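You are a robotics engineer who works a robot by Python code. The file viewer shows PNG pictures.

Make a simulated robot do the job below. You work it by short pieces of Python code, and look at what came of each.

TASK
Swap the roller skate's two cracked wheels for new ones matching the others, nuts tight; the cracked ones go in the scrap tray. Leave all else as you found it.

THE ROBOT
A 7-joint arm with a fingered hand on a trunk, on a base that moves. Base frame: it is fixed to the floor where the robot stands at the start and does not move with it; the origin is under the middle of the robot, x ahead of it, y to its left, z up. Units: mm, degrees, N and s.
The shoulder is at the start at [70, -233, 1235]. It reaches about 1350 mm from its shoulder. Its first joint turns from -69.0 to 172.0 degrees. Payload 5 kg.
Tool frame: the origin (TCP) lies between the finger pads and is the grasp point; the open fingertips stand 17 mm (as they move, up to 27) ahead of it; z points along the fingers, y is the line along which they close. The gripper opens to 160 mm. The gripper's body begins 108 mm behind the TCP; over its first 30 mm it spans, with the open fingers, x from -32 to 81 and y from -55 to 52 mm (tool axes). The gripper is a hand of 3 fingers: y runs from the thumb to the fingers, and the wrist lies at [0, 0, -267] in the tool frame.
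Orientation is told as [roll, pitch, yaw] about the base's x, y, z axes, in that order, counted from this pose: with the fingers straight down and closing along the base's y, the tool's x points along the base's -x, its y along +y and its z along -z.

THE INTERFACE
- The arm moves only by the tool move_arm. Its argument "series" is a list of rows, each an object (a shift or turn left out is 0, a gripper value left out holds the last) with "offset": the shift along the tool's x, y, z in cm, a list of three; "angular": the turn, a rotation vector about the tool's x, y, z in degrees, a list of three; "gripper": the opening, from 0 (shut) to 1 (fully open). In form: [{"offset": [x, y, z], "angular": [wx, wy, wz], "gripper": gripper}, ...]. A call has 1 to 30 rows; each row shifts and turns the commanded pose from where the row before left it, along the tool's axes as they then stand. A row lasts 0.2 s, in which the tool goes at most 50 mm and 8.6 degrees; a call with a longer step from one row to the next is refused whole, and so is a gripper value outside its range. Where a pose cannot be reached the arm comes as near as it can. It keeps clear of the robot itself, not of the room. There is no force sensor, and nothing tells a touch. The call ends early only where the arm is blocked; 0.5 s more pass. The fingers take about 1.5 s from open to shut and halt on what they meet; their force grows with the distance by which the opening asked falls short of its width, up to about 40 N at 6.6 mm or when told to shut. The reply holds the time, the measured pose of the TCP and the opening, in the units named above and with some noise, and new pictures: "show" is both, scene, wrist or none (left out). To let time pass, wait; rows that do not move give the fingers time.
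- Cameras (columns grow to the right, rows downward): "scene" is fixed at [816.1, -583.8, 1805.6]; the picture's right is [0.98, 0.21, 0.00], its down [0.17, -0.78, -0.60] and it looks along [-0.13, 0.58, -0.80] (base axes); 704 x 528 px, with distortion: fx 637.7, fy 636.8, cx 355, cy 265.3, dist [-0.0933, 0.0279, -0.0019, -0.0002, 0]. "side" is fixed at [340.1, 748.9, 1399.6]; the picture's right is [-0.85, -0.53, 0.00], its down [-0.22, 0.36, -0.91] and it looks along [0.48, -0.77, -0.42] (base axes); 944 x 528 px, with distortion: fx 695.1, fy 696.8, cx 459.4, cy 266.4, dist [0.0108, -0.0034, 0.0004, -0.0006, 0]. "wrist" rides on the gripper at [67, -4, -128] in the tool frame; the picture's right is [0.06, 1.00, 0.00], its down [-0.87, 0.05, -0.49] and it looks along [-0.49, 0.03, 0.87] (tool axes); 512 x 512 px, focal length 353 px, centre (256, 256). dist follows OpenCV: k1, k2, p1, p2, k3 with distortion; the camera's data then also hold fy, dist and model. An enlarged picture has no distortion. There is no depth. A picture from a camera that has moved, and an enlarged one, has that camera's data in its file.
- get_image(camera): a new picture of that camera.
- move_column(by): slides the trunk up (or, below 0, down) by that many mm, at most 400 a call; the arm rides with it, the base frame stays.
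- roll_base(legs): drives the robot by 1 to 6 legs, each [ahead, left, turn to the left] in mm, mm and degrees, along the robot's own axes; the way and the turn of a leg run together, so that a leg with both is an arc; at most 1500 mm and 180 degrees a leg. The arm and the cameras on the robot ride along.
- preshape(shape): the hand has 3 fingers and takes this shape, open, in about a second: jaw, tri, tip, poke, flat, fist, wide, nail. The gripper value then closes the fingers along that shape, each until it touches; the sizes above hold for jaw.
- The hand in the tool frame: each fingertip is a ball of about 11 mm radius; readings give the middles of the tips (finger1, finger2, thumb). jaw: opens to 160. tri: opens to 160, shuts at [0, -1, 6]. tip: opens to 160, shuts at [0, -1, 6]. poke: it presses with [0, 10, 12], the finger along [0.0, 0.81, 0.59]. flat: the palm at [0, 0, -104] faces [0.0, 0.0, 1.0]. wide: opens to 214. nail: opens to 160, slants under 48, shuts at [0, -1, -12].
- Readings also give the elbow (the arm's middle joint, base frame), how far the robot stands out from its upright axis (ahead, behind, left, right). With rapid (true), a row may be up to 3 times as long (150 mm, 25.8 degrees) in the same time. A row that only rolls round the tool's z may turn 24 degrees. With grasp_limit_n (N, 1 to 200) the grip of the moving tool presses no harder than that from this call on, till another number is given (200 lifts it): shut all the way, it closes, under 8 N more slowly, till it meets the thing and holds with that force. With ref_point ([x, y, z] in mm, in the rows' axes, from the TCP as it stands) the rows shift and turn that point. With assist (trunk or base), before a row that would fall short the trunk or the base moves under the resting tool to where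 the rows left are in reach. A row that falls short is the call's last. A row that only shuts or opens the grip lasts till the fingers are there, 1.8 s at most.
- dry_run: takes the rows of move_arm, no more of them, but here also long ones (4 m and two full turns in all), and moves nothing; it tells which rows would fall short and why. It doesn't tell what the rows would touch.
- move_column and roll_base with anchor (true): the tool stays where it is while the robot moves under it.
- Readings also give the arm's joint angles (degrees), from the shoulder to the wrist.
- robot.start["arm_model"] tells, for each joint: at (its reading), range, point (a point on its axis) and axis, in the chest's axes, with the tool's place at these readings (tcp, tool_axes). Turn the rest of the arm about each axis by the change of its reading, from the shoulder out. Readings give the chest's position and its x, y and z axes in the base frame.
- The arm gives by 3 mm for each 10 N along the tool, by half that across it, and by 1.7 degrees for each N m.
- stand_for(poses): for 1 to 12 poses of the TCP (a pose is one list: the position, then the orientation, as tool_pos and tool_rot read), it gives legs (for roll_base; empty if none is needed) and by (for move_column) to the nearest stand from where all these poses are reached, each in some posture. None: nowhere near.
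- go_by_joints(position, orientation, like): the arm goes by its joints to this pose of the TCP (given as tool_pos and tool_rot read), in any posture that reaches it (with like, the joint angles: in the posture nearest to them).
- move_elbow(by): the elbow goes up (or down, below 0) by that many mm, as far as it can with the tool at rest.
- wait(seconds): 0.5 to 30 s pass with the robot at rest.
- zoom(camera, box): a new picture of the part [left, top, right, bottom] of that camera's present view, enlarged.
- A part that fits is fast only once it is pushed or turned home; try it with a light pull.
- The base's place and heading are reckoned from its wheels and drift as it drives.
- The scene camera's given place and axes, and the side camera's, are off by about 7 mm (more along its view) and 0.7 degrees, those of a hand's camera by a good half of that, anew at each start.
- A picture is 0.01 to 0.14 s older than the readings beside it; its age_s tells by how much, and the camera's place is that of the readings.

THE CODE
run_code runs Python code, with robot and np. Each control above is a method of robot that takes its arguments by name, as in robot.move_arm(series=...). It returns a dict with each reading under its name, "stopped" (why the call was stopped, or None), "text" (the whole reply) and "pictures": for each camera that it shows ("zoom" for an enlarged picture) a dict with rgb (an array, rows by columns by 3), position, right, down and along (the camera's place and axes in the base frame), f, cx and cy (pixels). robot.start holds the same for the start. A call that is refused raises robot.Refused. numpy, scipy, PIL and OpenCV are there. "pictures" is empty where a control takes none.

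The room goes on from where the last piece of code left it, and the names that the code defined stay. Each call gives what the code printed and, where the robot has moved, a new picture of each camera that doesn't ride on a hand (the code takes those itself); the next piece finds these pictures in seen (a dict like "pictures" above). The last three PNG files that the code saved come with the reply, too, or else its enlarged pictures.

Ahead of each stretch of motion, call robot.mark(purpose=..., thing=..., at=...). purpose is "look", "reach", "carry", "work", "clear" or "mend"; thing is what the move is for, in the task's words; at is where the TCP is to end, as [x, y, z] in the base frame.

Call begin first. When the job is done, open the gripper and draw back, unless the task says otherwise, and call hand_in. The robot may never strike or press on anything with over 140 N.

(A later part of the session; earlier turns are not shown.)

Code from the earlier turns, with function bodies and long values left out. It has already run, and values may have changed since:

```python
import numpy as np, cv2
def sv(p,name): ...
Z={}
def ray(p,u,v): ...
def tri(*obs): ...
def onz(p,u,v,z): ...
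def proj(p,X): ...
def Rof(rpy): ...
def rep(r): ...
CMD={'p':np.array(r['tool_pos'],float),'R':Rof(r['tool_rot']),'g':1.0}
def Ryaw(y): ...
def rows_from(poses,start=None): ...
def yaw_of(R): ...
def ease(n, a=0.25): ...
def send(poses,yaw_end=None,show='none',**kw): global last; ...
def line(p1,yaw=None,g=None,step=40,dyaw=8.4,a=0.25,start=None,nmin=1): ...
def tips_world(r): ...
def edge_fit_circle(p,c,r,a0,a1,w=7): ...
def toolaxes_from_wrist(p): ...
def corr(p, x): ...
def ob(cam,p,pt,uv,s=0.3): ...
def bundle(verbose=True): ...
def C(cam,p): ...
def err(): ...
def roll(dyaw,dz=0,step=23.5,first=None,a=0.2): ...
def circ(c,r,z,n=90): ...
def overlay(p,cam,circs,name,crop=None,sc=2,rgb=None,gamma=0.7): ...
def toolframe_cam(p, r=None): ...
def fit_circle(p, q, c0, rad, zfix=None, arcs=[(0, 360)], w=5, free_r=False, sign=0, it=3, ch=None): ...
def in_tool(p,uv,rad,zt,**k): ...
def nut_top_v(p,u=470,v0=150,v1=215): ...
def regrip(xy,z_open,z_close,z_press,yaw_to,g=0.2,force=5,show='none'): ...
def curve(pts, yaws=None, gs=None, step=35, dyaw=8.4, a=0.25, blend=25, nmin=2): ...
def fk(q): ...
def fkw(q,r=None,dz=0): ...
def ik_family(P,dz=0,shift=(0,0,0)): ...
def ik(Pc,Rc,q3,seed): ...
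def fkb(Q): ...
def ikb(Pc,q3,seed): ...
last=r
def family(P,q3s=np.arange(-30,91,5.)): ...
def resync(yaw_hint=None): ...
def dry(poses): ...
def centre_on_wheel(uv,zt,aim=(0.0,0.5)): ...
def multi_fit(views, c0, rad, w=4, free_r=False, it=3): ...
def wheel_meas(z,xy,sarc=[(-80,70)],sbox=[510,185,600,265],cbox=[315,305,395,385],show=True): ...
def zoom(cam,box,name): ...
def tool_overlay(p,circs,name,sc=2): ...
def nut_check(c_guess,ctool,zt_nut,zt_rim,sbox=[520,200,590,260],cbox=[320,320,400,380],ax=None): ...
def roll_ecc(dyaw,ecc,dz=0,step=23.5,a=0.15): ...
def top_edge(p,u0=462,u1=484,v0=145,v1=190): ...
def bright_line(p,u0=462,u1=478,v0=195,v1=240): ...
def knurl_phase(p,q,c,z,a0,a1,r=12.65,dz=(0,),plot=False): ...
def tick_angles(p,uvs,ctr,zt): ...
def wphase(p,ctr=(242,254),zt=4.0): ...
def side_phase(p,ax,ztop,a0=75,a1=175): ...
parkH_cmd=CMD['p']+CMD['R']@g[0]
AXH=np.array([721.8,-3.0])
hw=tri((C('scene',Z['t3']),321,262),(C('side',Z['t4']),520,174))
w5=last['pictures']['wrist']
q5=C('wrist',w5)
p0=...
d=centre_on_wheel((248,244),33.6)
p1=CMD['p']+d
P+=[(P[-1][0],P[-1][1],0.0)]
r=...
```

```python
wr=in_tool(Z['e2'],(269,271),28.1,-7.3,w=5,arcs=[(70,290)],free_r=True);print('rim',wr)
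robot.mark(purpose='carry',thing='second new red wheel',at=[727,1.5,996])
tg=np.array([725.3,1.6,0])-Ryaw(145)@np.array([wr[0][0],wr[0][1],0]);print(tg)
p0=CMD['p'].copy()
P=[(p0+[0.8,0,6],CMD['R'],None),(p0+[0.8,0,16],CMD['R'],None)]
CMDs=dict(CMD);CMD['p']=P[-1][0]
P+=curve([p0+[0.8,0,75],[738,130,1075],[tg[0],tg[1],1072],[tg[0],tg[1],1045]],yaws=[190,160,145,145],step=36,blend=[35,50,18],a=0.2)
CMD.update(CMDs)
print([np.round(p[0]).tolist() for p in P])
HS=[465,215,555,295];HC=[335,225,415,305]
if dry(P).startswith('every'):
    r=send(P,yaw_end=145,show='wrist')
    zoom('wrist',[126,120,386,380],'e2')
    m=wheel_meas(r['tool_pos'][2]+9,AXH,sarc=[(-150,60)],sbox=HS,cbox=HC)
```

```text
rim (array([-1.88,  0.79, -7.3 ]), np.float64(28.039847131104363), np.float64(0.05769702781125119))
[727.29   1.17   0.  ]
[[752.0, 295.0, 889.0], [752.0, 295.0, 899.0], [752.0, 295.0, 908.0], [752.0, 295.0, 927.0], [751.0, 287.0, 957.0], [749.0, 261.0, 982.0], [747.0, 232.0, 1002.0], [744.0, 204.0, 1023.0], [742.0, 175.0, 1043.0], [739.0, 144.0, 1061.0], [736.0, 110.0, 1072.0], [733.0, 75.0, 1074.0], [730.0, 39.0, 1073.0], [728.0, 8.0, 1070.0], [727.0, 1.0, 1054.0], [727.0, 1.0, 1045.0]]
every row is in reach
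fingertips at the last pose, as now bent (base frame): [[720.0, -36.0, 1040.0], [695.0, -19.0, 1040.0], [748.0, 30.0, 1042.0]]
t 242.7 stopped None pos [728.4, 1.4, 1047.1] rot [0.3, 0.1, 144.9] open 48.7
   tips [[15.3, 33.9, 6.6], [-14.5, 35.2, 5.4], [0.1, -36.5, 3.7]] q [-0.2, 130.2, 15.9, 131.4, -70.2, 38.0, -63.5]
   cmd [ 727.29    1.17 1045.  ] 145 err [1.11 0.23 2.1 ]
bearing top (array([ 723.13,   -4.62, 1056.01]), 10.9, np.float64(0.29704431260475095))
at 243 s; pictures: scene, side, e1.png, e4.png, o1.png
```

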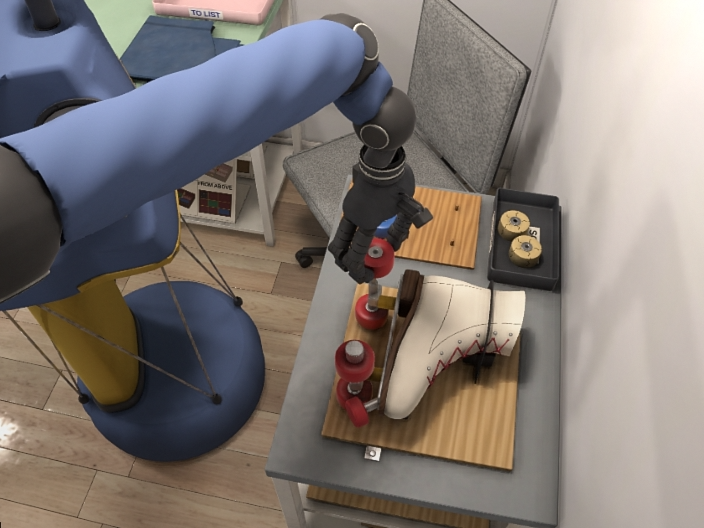

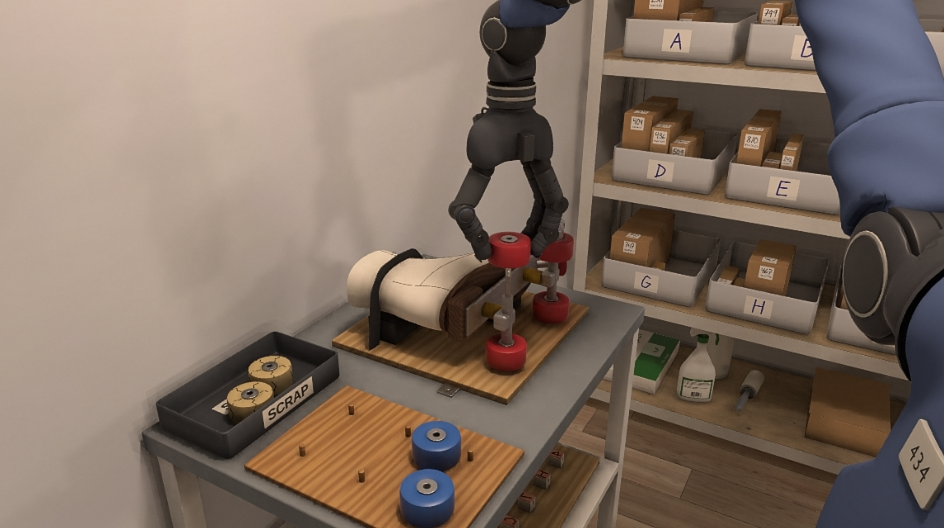

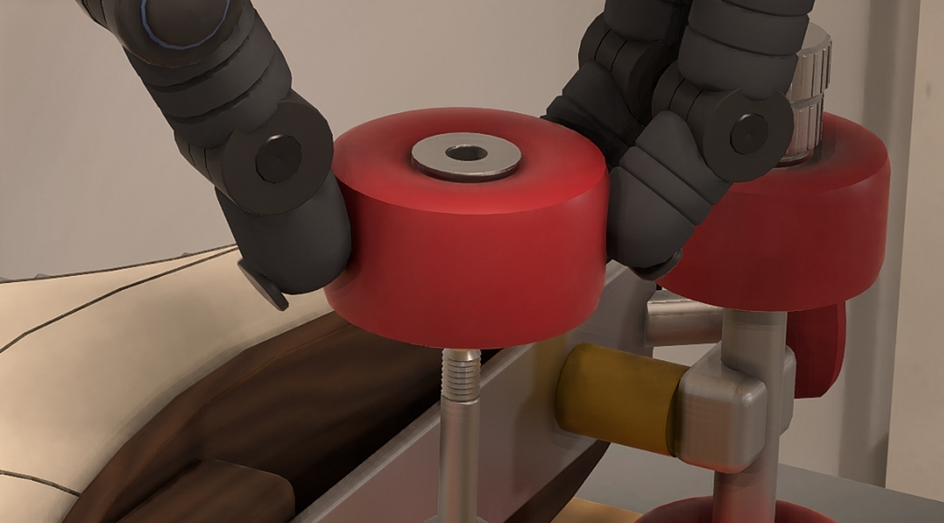

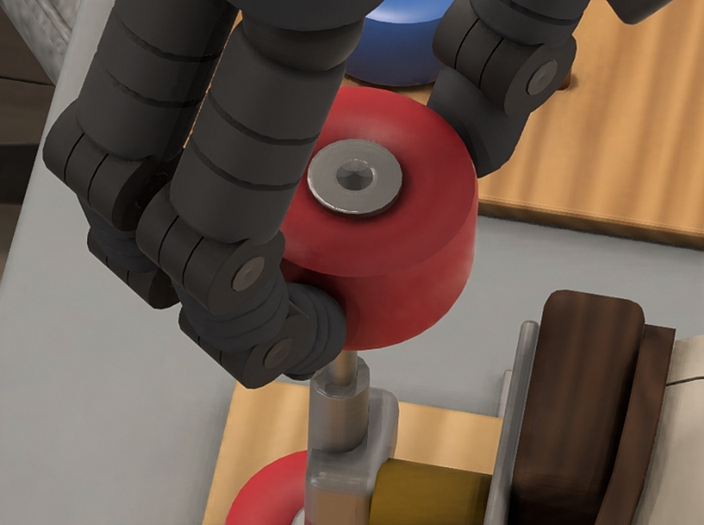

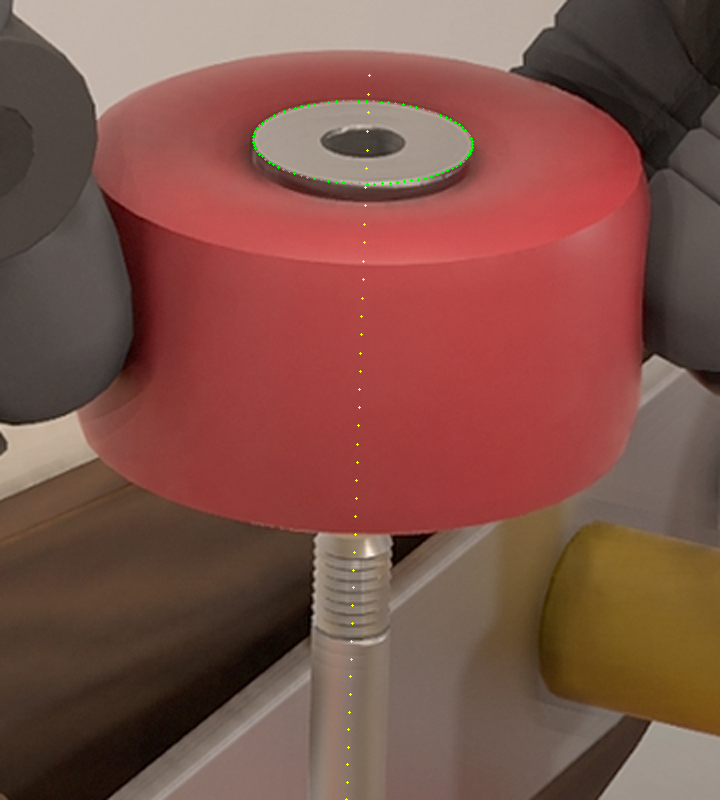

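```python
p0=CMD['p'].copy()
r=send([(p0+[-1.0,1.5,-2.5],CMD['R'],None),(p0+[-1.3,1.9,-5.5],CMD['R'],None)])
m=wheel_meas(1050.5,AXH,sarc=[(-150,60)],sbox=HS,cbox=HC,show=False)
if np.linalg.norm(m[:2]-AXH)<1.0:
    p0=CMD['p'].copy()
    r=send([(p0+[0,0,-2.5],CMD['R'],None),(p0+[0,0,-5],CMD['R'],None),(p0+[0,0,-8],CMD['R'],None)])
    m=wheel_meas(m[2]-7.5,AXH,sarc=[(-150,60)],sbox=HS,cbox=HC)
```

```text
t 243.3 stopped None pos [728.9, 2.3, 1041.1] rot [0.4, 0.1, 144.9] open 48.7
   tips [[15.3, 33.9, 6.6], [-14.5, 35.2, 5.4], [0.1, -36.5, 3.7]] q [-0.9, 130.0, 15.9, 131.8, -69.7, 37.3, -62.9]
   cmd [ 725.99    3.07 1039.5 ] 145 err [ 2.91 -0.77  1.6 ]
bearing top (array([ 723.32,   -2.85, 1049.04]), 10.9, np.float64(0.2719018132212467))
at 243 s; pictures: scene, side, e1.png, e4.png
```

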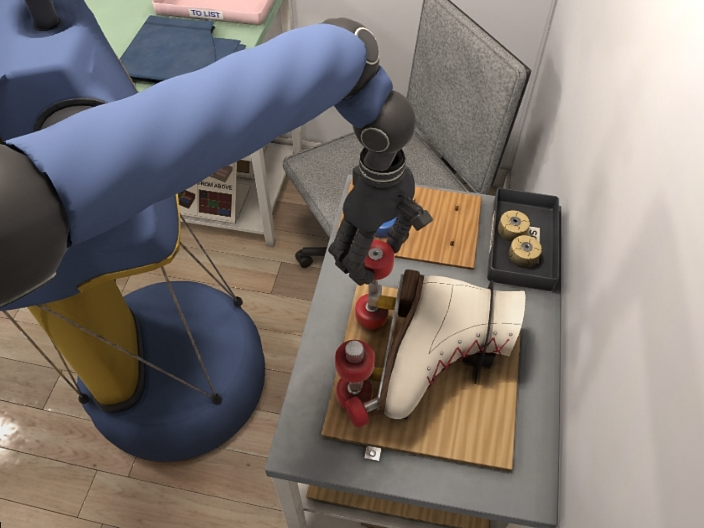

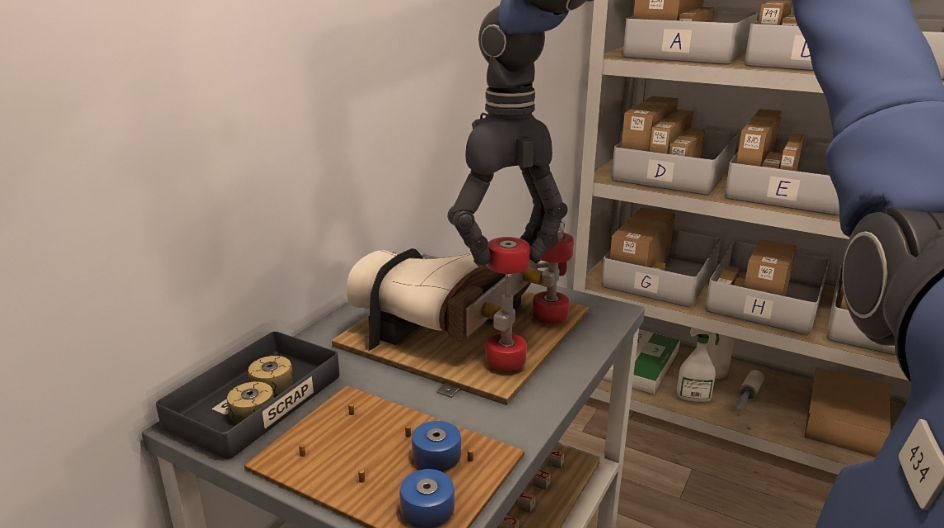

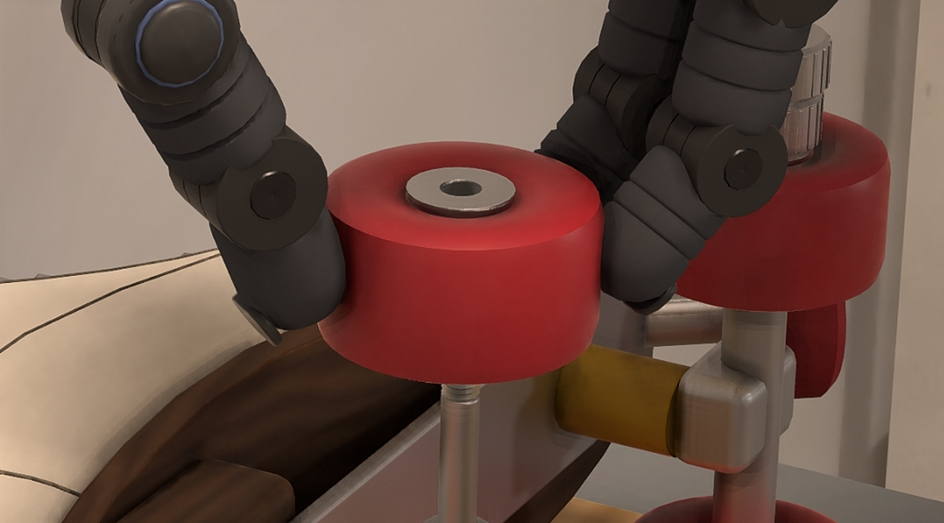

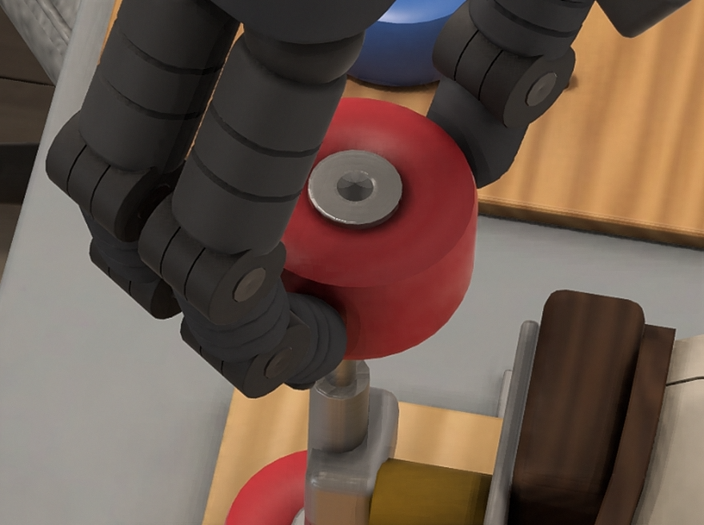

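```python
p0=CMD['p'].copy()
r=send([(p0+[-1.4,-0.1,0],CMD['R'],None)])
m=wheel_meas(1049,AXH,sarc=[(-150,60)],sbox=HS,cbox=HC,show=False)
if np.linalg.norm(m[:2]-AXH)<1.0:
    p0=CMD['p'].copy()
    r=send([(p0+[0,0,-2.5],CMD['R'],None),(p0+[0,0,-5],CMD['R'],None),(p0+[0,0,-8],CMD['R'],None)])
    m=wheel_meas(m[2]-7.5,AXH,sarc=[(-150,60)],sbox=HS,cbox=HC)
```

```text
t 244.0 stopped None pos [727.3, 2.5, 1041.0] rot [0.3, 0.1, 144.9] open 48.7
   tips [[15.3, 33.9, 6.6], [-14.5, 35.2, 5.4], [0.1, -36.5, 3.7]] q [-0.8, 130.0, 16.1, 132.0, -69.6, 37.4, -62.7]
   cmd [ 724.59    2.97 1039.5 ] 145 err [ 2.71 -0.47  1.5 ]
bearing top (array([ 721.89,   -1.9 , 1049.32]), 10.9, np.float64(0.2826368964334069))
at 244 s; pictures: scene, side, e1.png, e4.png
```

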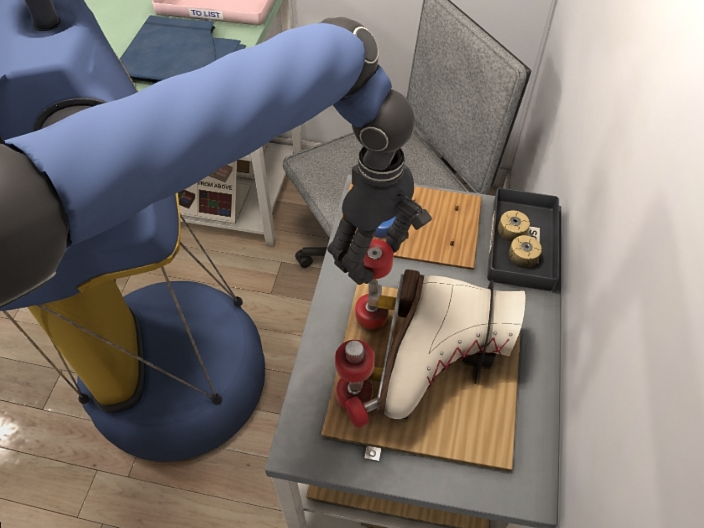

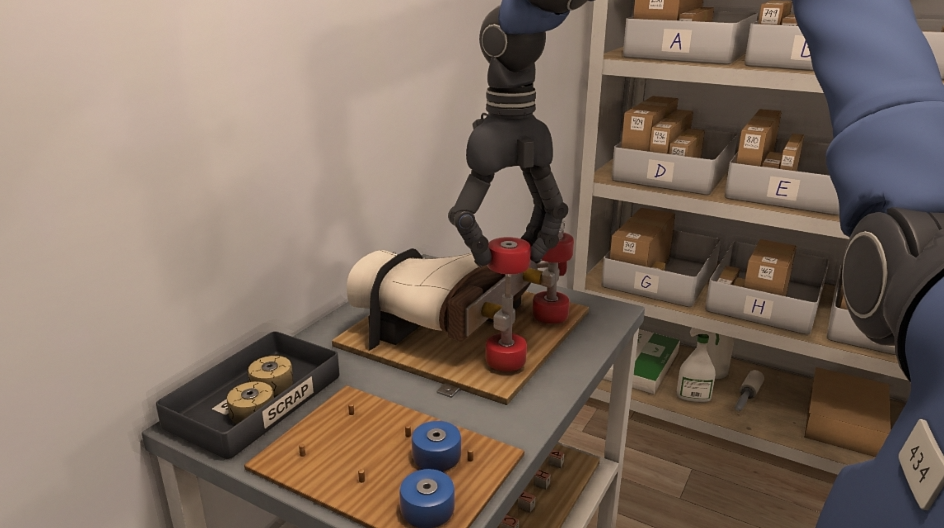

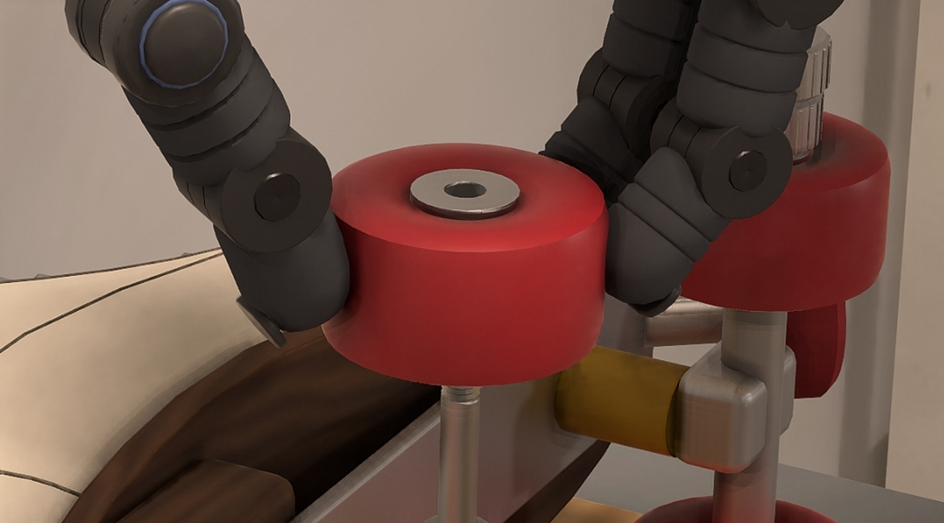

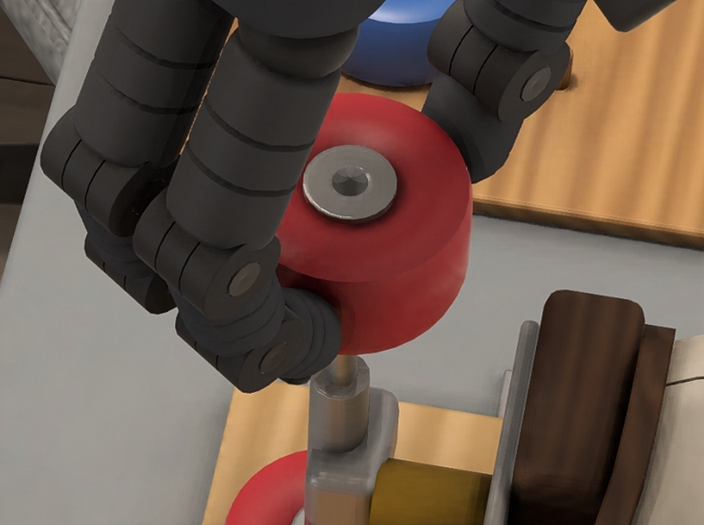

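```python
robot.mark(purpose='work',thing='second new red wheel',at=[727,2,996])
p0=CMD['p'].copy()
r=send([(p0+[0,-0.7,-1.5],CMD['R'],None),(p0+[0,-0.8,-4.5],CMD['R'],None),(p0+[0,-0.8,-8],CMD['R'],None)])
m=wheel_meas(1041.8,AXH,sarc=[(-150,60)],sbox=HS,cbox=HC,show=False)
if m[2]<1044 and m[2]>1038 and np.linalg.norm(m[:2]-AXH)<1.5:
    p0=CMD['p'].copy()
    r=send(line(p0+[0,0,1005.1-m[2]-1.5],step=8,a=0.25))
    m=wheel_meas(1005.1,AXH,sarc=[(-150,60)],sbox=[465,235,555,315],cbox=[335,240,415,320],show=False)
```

```text
t 244.8 stopped None pos [725.7, 3.2, 1033.0] rot [0.3, 0.1, 144.9] open 48.7
   tips [[15.3, 33.9, 6.6], [-14.5, 35.2, 5.4], [0.1, -36.5, 3.7]] q [-1.2, 129.5, 15.8, 132.5, -69.3, 36.4, -62.3]
   cmd [ 724.59    2.17 1031.5 ] 145 err [1.11 1.03 1.5 ]
bearing top (array([ 721.51,   -2.83, 1040.77]), 10.9, np.float64(0.25094638952372816))
t 246.2 stopped None pos [725.9, 0.8, 994.9] rot [0.3, 0.2, 144.9] open 48.6
   tips [[15.5, 33.1, 6.2], [-14.0, 34.0, 5.2], [0.1, -36.5, 3.7]] q [-3.5, 127.9, 14.8, 134.3, -67.7, 32.2, -60.6]
   cmd [724.59   2.17 994.33] 145 err [ 1.31 -1.37  0.57]
bearing top (array([ 721.57,   -3.03, 1004.84]), 10.9, np.float64(0.24689189029227243))
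at 246 s; pictures: scene, side, e1.png, e4.png
```

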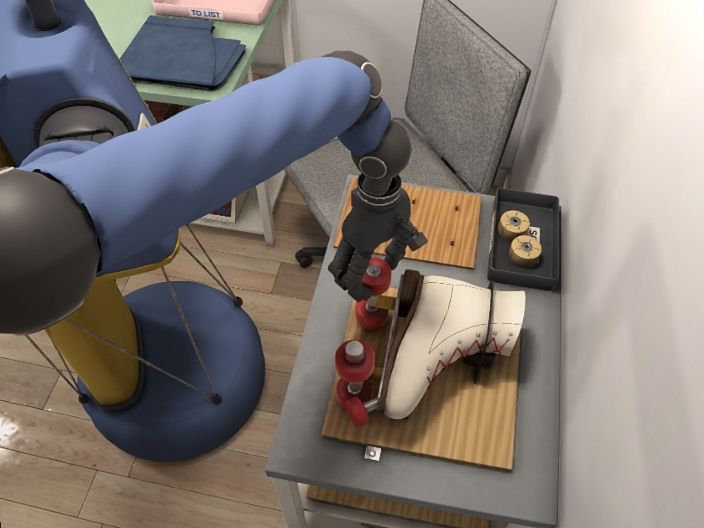

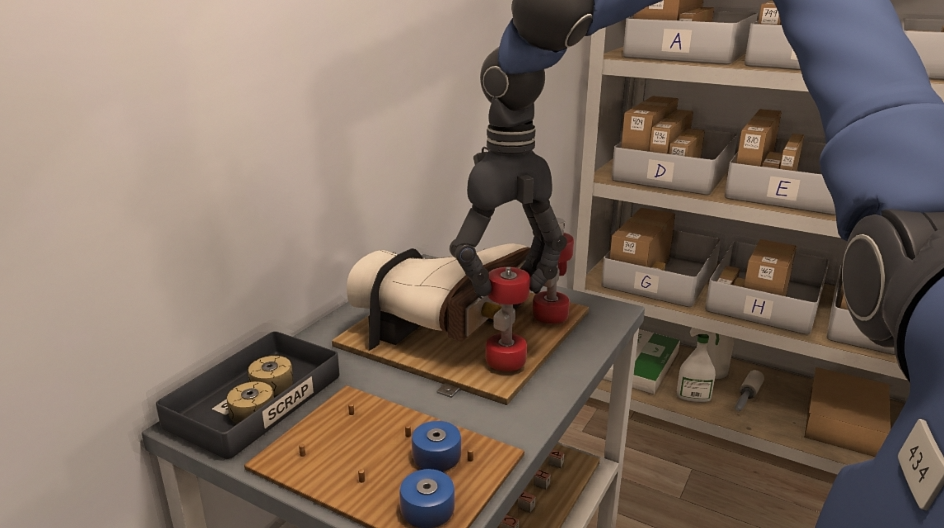

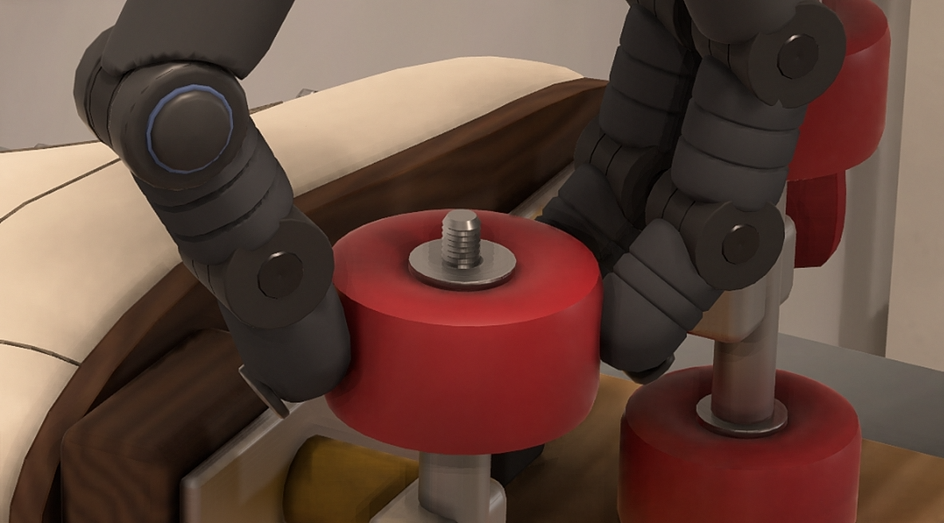

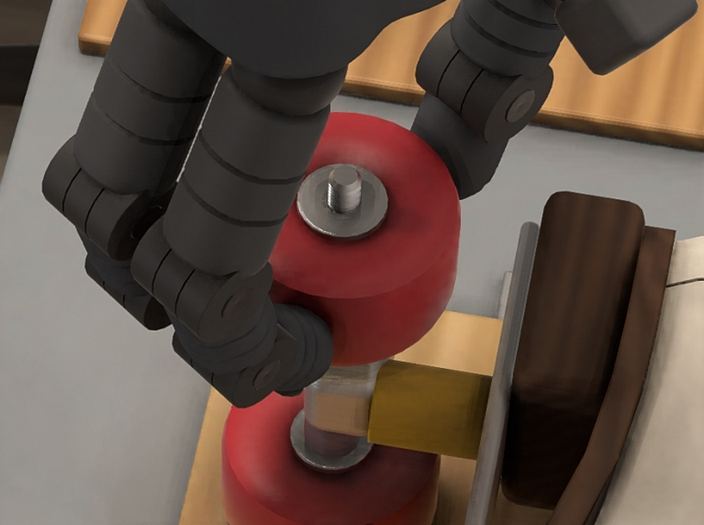

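```python
robot.mark(purpose='clear',thing='second new red wheel',at=[725,2,1050])
p0=CMD['p'].copy()
r=send([(p0+[0,0,1],CMD['R'],0.42),(p0+[0,0,1.5],CMD['R'],0.42)])
robot.mark(purpose='reach',thing='rear nut',at=[726,-152,1033])
tg=parkH_cmd-Ryaw(226)@np.array([0,2.3,0]);print(tg)
P=curve([p0+[0,0,69],[tg[0],tg[1],1064],[tg[0],tg[1],1050]],yaws=[156,223,226],gs=[0.42,0.26,0.25],step=32,blend=[22,12],a=0.2)
print([np.round(p[0]).tolist() for p in P])
if dry(P).startswith('every'):
    r=send(P,yaw_end=226,show='wrist')
    zoom('wrist',[156,120,356,320],'e2');zoom('side',[470,205,590,300],'e3')
```

```text
t 247.8 stopped None pos [724.7, 3.7, 994.8] rot [0.4, 0.1, 144.9] open 67.2
   tips [[14.6, 43.2, 6.3], [-14.5, 44.0, 6.3], [-0.5, -44.7, 4.7]] q [-3.6, 128.0, 14.9, 134.3, -67.6, 32.3, -60.5]
   cmd [724.59   2.17 995.83] 145 err [ 0.11  1.53 -1.03]
[ 725.75 -151.44 1029.  ]
[[725.0, 2.0, 1004.0], [725.0, 2.0, 1022.0], [725.0, 1.0, 1051.0], [725.0, -14.0, 1063.0], [725.0, -32.0, 1063.0], [725.0, -51.0, 1064.0], [725.0, -70.0, 1064.0], [725.0, -88.0, 1064.0], [725.0, -107.0, 1064.0], [726.0, -126.0, 1064.0], [726.0, -144.0, 1064.0], [726.0, -151.0, 1058.0], [726.0, -151.0, 1050.0]]
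every row is in reach
fingertips at the last pose, as now bent (base frame): [[768.0, -171.0, 1045.0], [747.0, -193.0, 1044.0], [694.0, -120.0, 1047.0]]
t 250.8 stopped None pos [727.7, -151.8, 1050.4] rot [-0.1, -0.1, -133.8] open 38.9
   tips [[15.5, 30.4, 7.7], [-15.5, 29.5, 5.2], [-0.3, -32.0, 5.2]] q [18.5, 133.4, -11.5, 128.7, -70.0, 37.8, -164.9]
   cmd [ 725.75 -151.44 1050.  ] 226 err [ 1.95 -0.36  0.4 ]
at 251 s; pictures: scene, side, e2.png, e3.png
```

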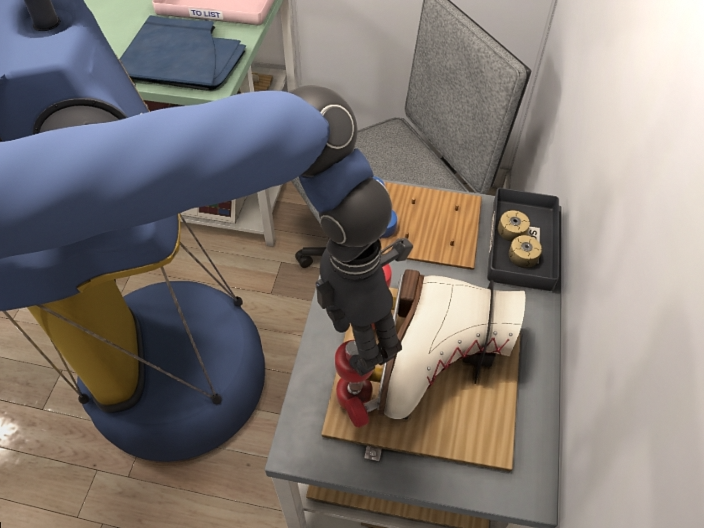

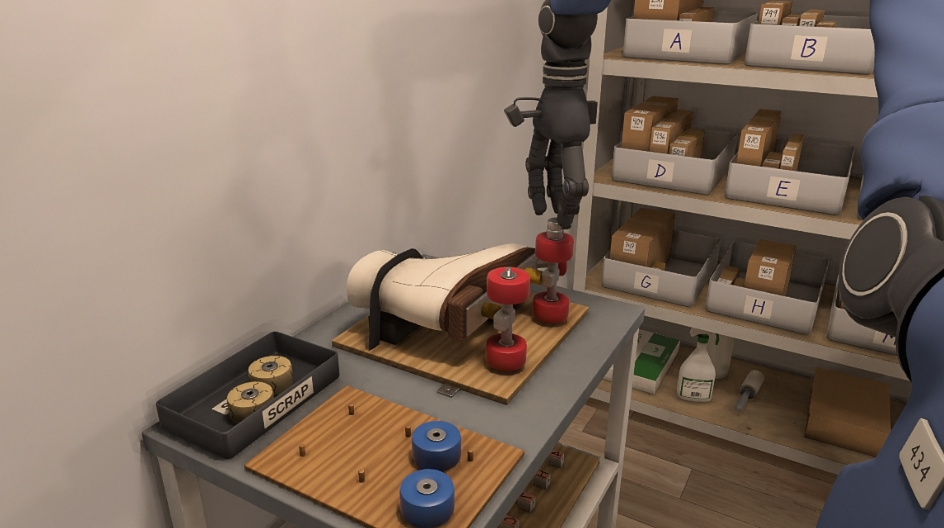

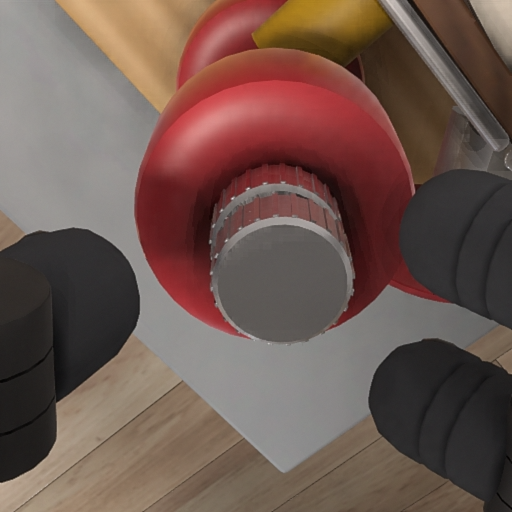

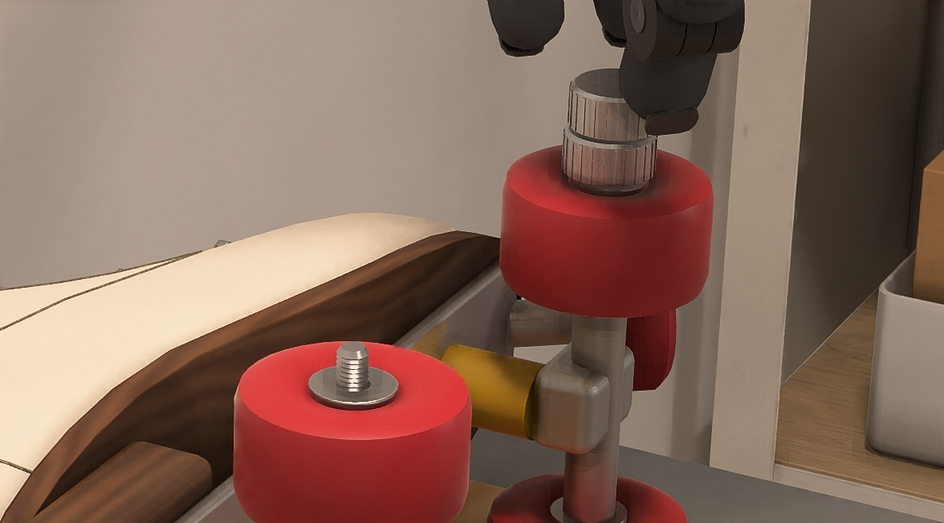

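```python
g=in_tool(Z['e2'],(282,283),11.6,20.3,w=3,free_r=True);print(g)
Rl=Rof(last['tool_rot']);d=Rl@np.array([g[0][0]-0.0,g[0][1]-2.3,0]);d[2]=0;print(d)
p1=CMD['p']+d;p1[2]=1032.2
P=line(p1,g=0.2,step=8,a=0.3)
P+=[(P[-1][0],P[-1][1],0.0)]
r=send(P,grasp_limit_n=5)
zoom('wrist',[156,120,356,320],'ng')
g1=in_tool(Z['ng'],(285,313),11.6,2.5,w=4,free_r=True,arcs=[(-40,20),(130,230)]);print(g1)
if 11<r['opening']<19:
    robot.mark(purpose='carry',thing='rear nut',at=[723,3,1025])
    p0=CMD['p'].copy()
    r=send([(p0+[0,0,4],CMD['R'],None),(p0+[0,0,10],CMD['R'],None),(p0+[0,0,14],CMD['R'],None)],grasp_limit_n=7)
    zoom('wrist',[156,120,356,320],'e2');zoom('side',[520,190,590,250],'e3')
    g2=in_tool(Z['e2'],(287,313),11.6,2.5,w=4,free_r=True,arcs=[(-40,20),(130,230)]);print(g2)
```

```text
(array([-2.79,  3.14, 20.3 ]), np.float64(11.630455052606502), np.float64(0.04331252199292557))
[-1.33 -2.6   0.  ]
t 253.1 stopped None pos [725.2, -153.5, 1032.1] rot [-0.1, -0.1, -133.9] open 15.4
   tips [[15.1, 20.1, 6.1], [-15.3, 16.1, 6.3], [-0.8, -18.1, 4.1]] q [18.7, 132.7, -13.0, 129.9, -68.9, 36.1, -164.1]
   cmd [ 724.42 -154.03 1032.2 ] 226 err [ 0.78  0.53 -0.1 ]
(array([0.78, 3.36, 2.5 ]), np.float64(12.31169359566119), np.float64(0.0660995712876602))
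t 254.3 stopped None pos [723.4, -154.4, 1049.0] rot [-0.1, -0.1, -133.9] open 13.2
   tips [[15.2, 18.9, 5.9], [-15.3, 16.1, 6.3], [-0.3, -17.8, 4.9]] q [19.0, 133.7, -12.4, 129.1, -69.5, 37.7, -164.9]
   cmd [ 724.42 -154.03 1046.2 ] 226 err [-1.02 -0.37  2.8 ]
(array([0.15, 2.86, 2.5 ]), np.float64(11.679160816675987), np.float64(0.10965218377383223))
at 254 s; pictures: scene, side, ng.png, e2.png, e3.png
```

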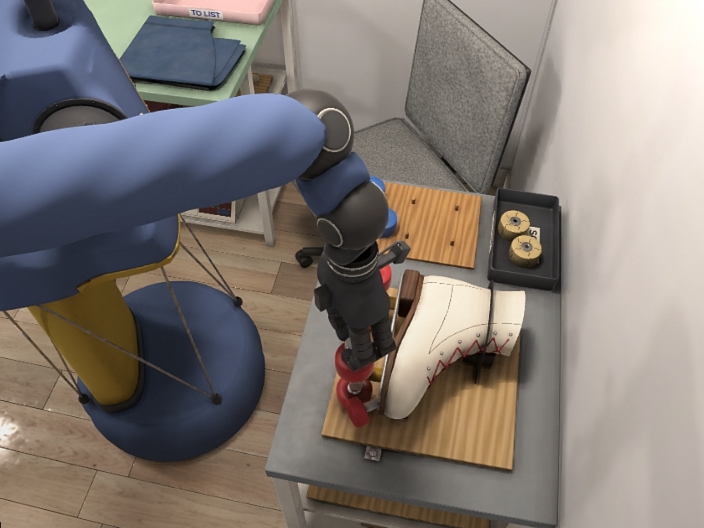

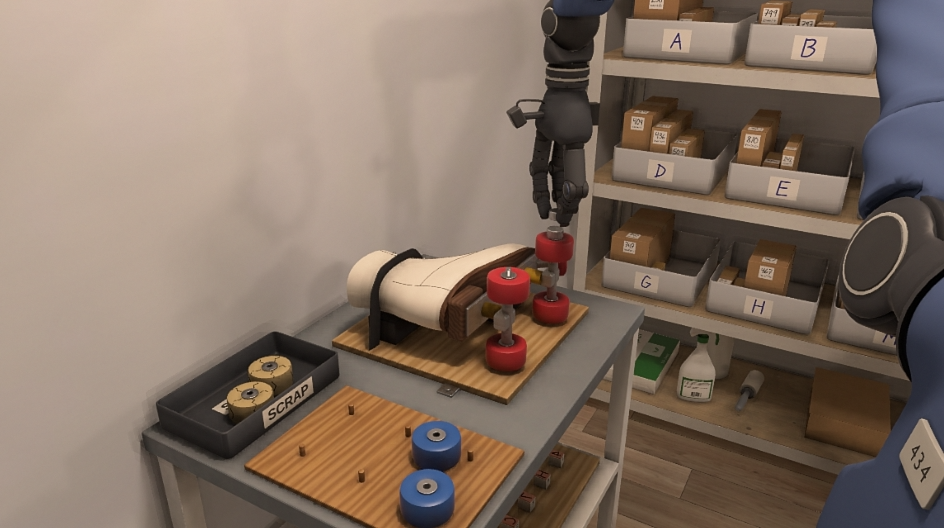

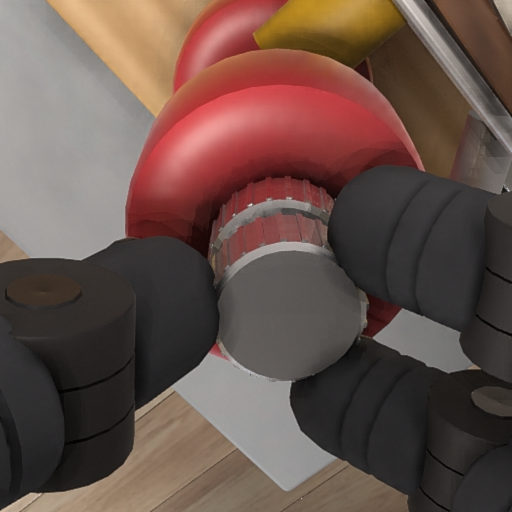

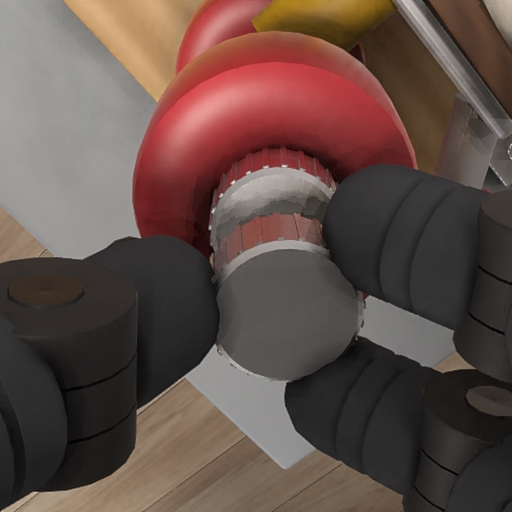

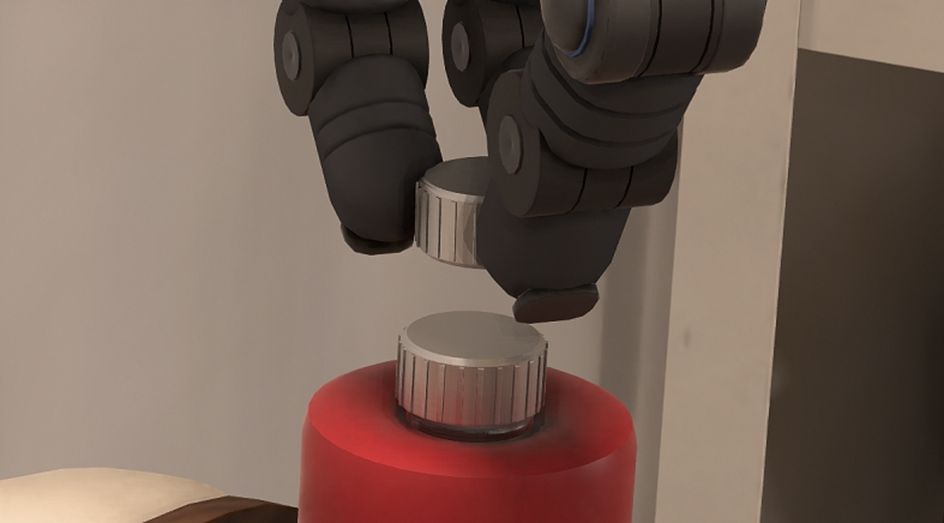

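```python
P=curve([[724,-140,1050],[720.8,3.3,1050],[720.8,3.3,1034]],yaws=[227,247,248],step=26,blend=[8,14],a=0.35)
HC2=[335,240,415,300]
if dry(P).startswith('every'):
    r=send(P,yaw_end=248)
    zc=r['tool_pos'][2]
    nut_check([AXH[0],AXH[1],zc-2.5],[0.15,2.86],2.5,zc-1003.4,sbox=[473,235,543,295],cbox=HC2,ax=AXH)
```

```text
every row is in reach
fingertips at the last pose, as now bent (base frame): [[744.0, 10.0, 1029.0], [730.0, -17.0, 1029.0], [704.0, 10.0, 1030.0]]
t 256.8 stopped None pos [723.5, 3.8, 1033.3] rot [-0.1, -0.1, -112.1] open 13.2
   tips [[15.2, 18.9, 5.9], [-15.3, 16.1, 6.3], [-0.3, -17.8, 4.9]] q [0.9, 133.8, 11.0, 133.1, -63.2, 37.4, -164.2]
   cmd [ 720.8    3.3 1034. ] 248 err [ 2.7  0.5 -0.7]
at 257 s; pictures: scene, side, tmp.png, o2.png, o1.png
```

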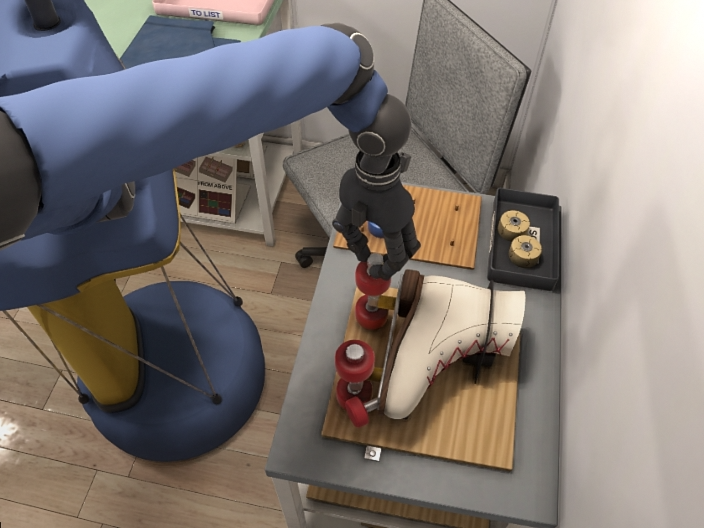

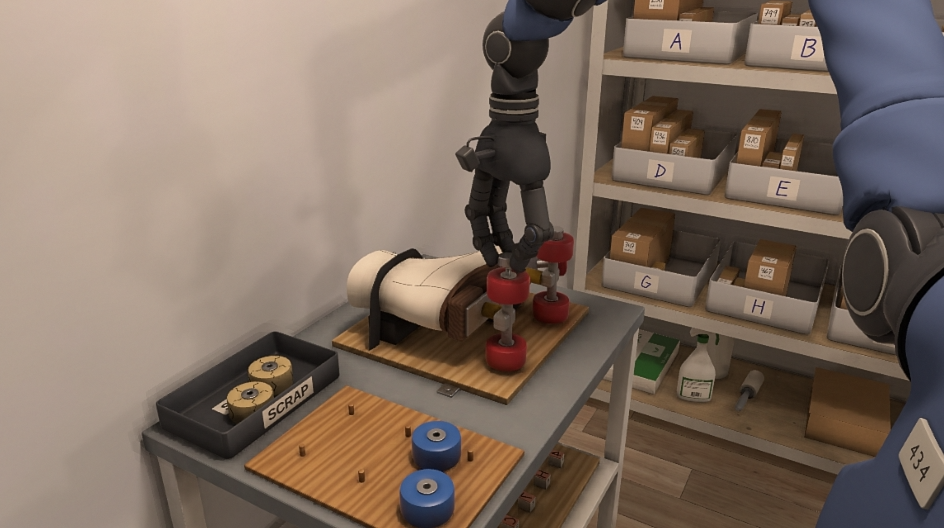

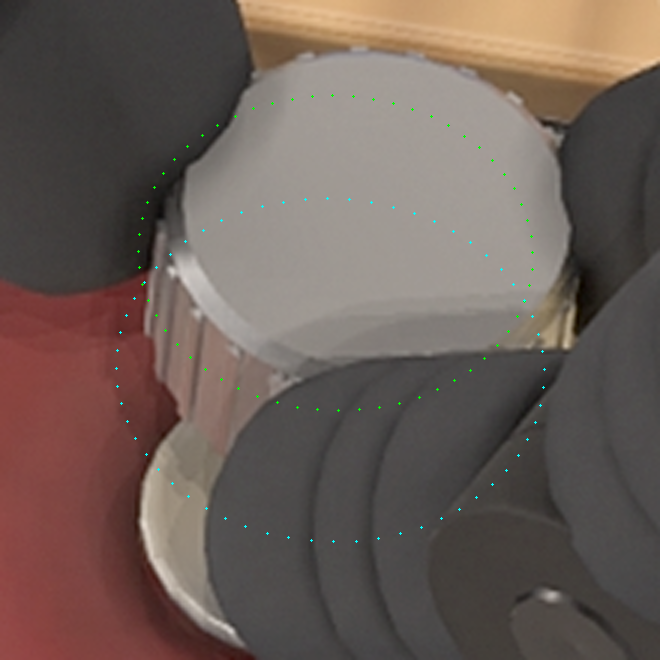

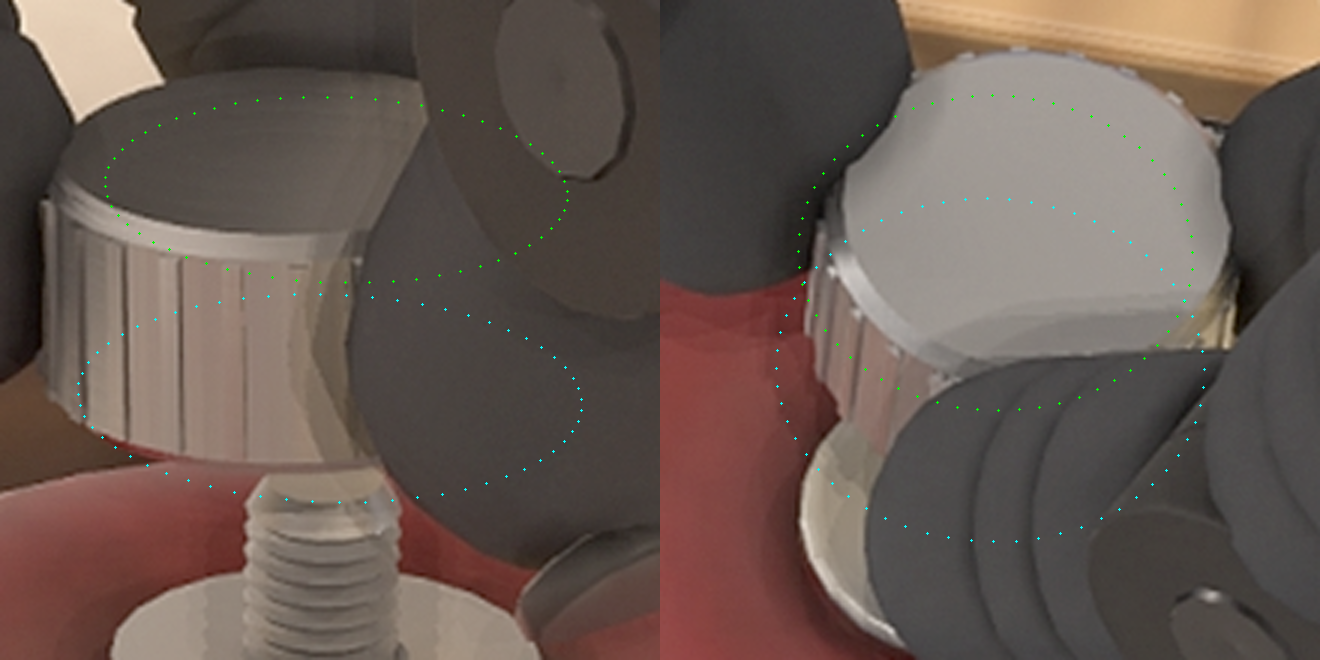

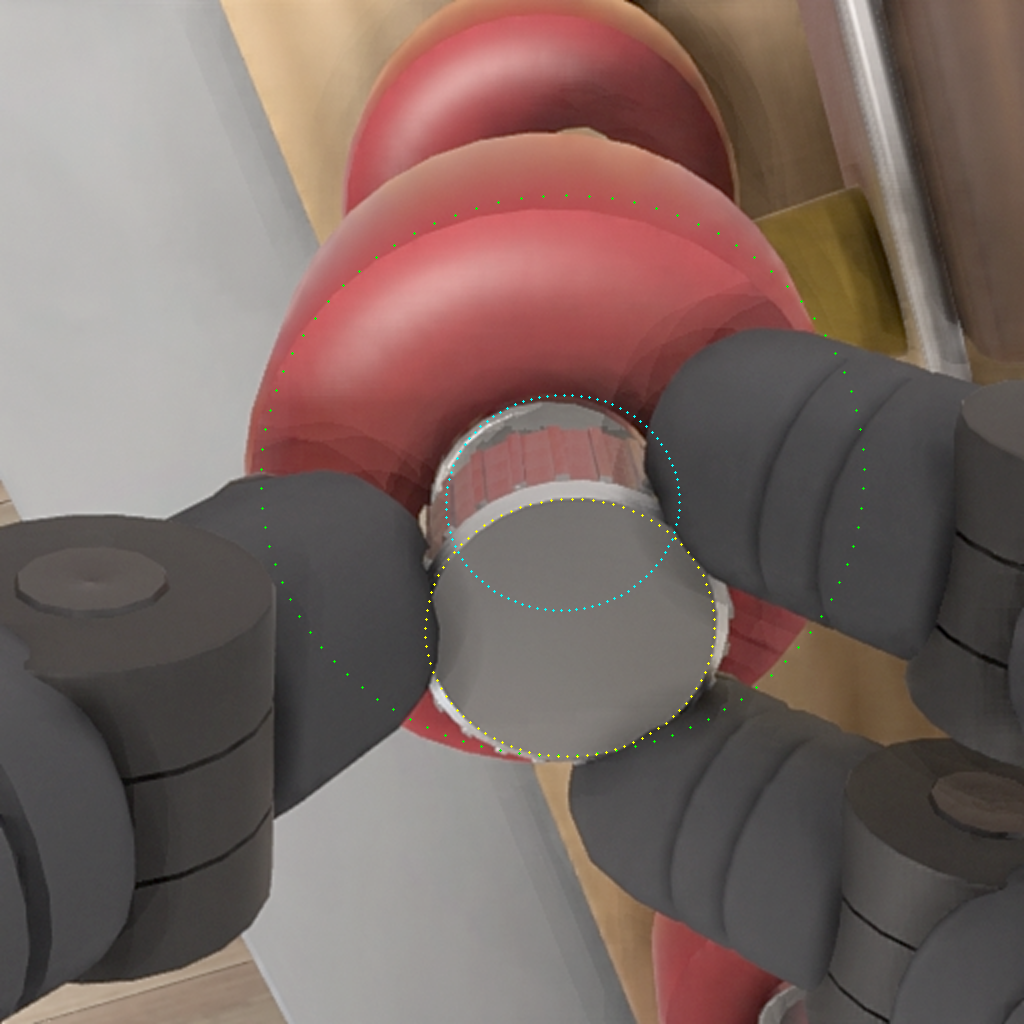

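```python
p0=CMD['p'].copy()
r=send([(p0+[-1.3,-1.4,-2.5],CMD['R'],None),(p0+[-1.7,-1.8,-5.0],CMD['R'],None)])
nut_check([AXH[0],AXH[1],1028.3],[0.15,2.86],2.5,27.3,sbox=[473,235,543,295],cbox=HC2,ax=AXH)
```

```text
t 257.5 stopped None pos [721.1, 0.6, 1030.7] rot [-0.1, 0.0, -112.1] open 13.0
   tips [[15.2, 18.9, 5.9], [-15.3, 16.1, 6.3], [-0.3, -17.8, 4.9]] q [1.0, 133.4, 10.6, 133.5, -63.2, 36.9, -164.2]
   cmd [ 719.1    1.5 1029. ] 248 err [ 2.  -0.9  1.7]
at 258 s; pictures: scene, side, tmp.png, o2.png, o1.png
```

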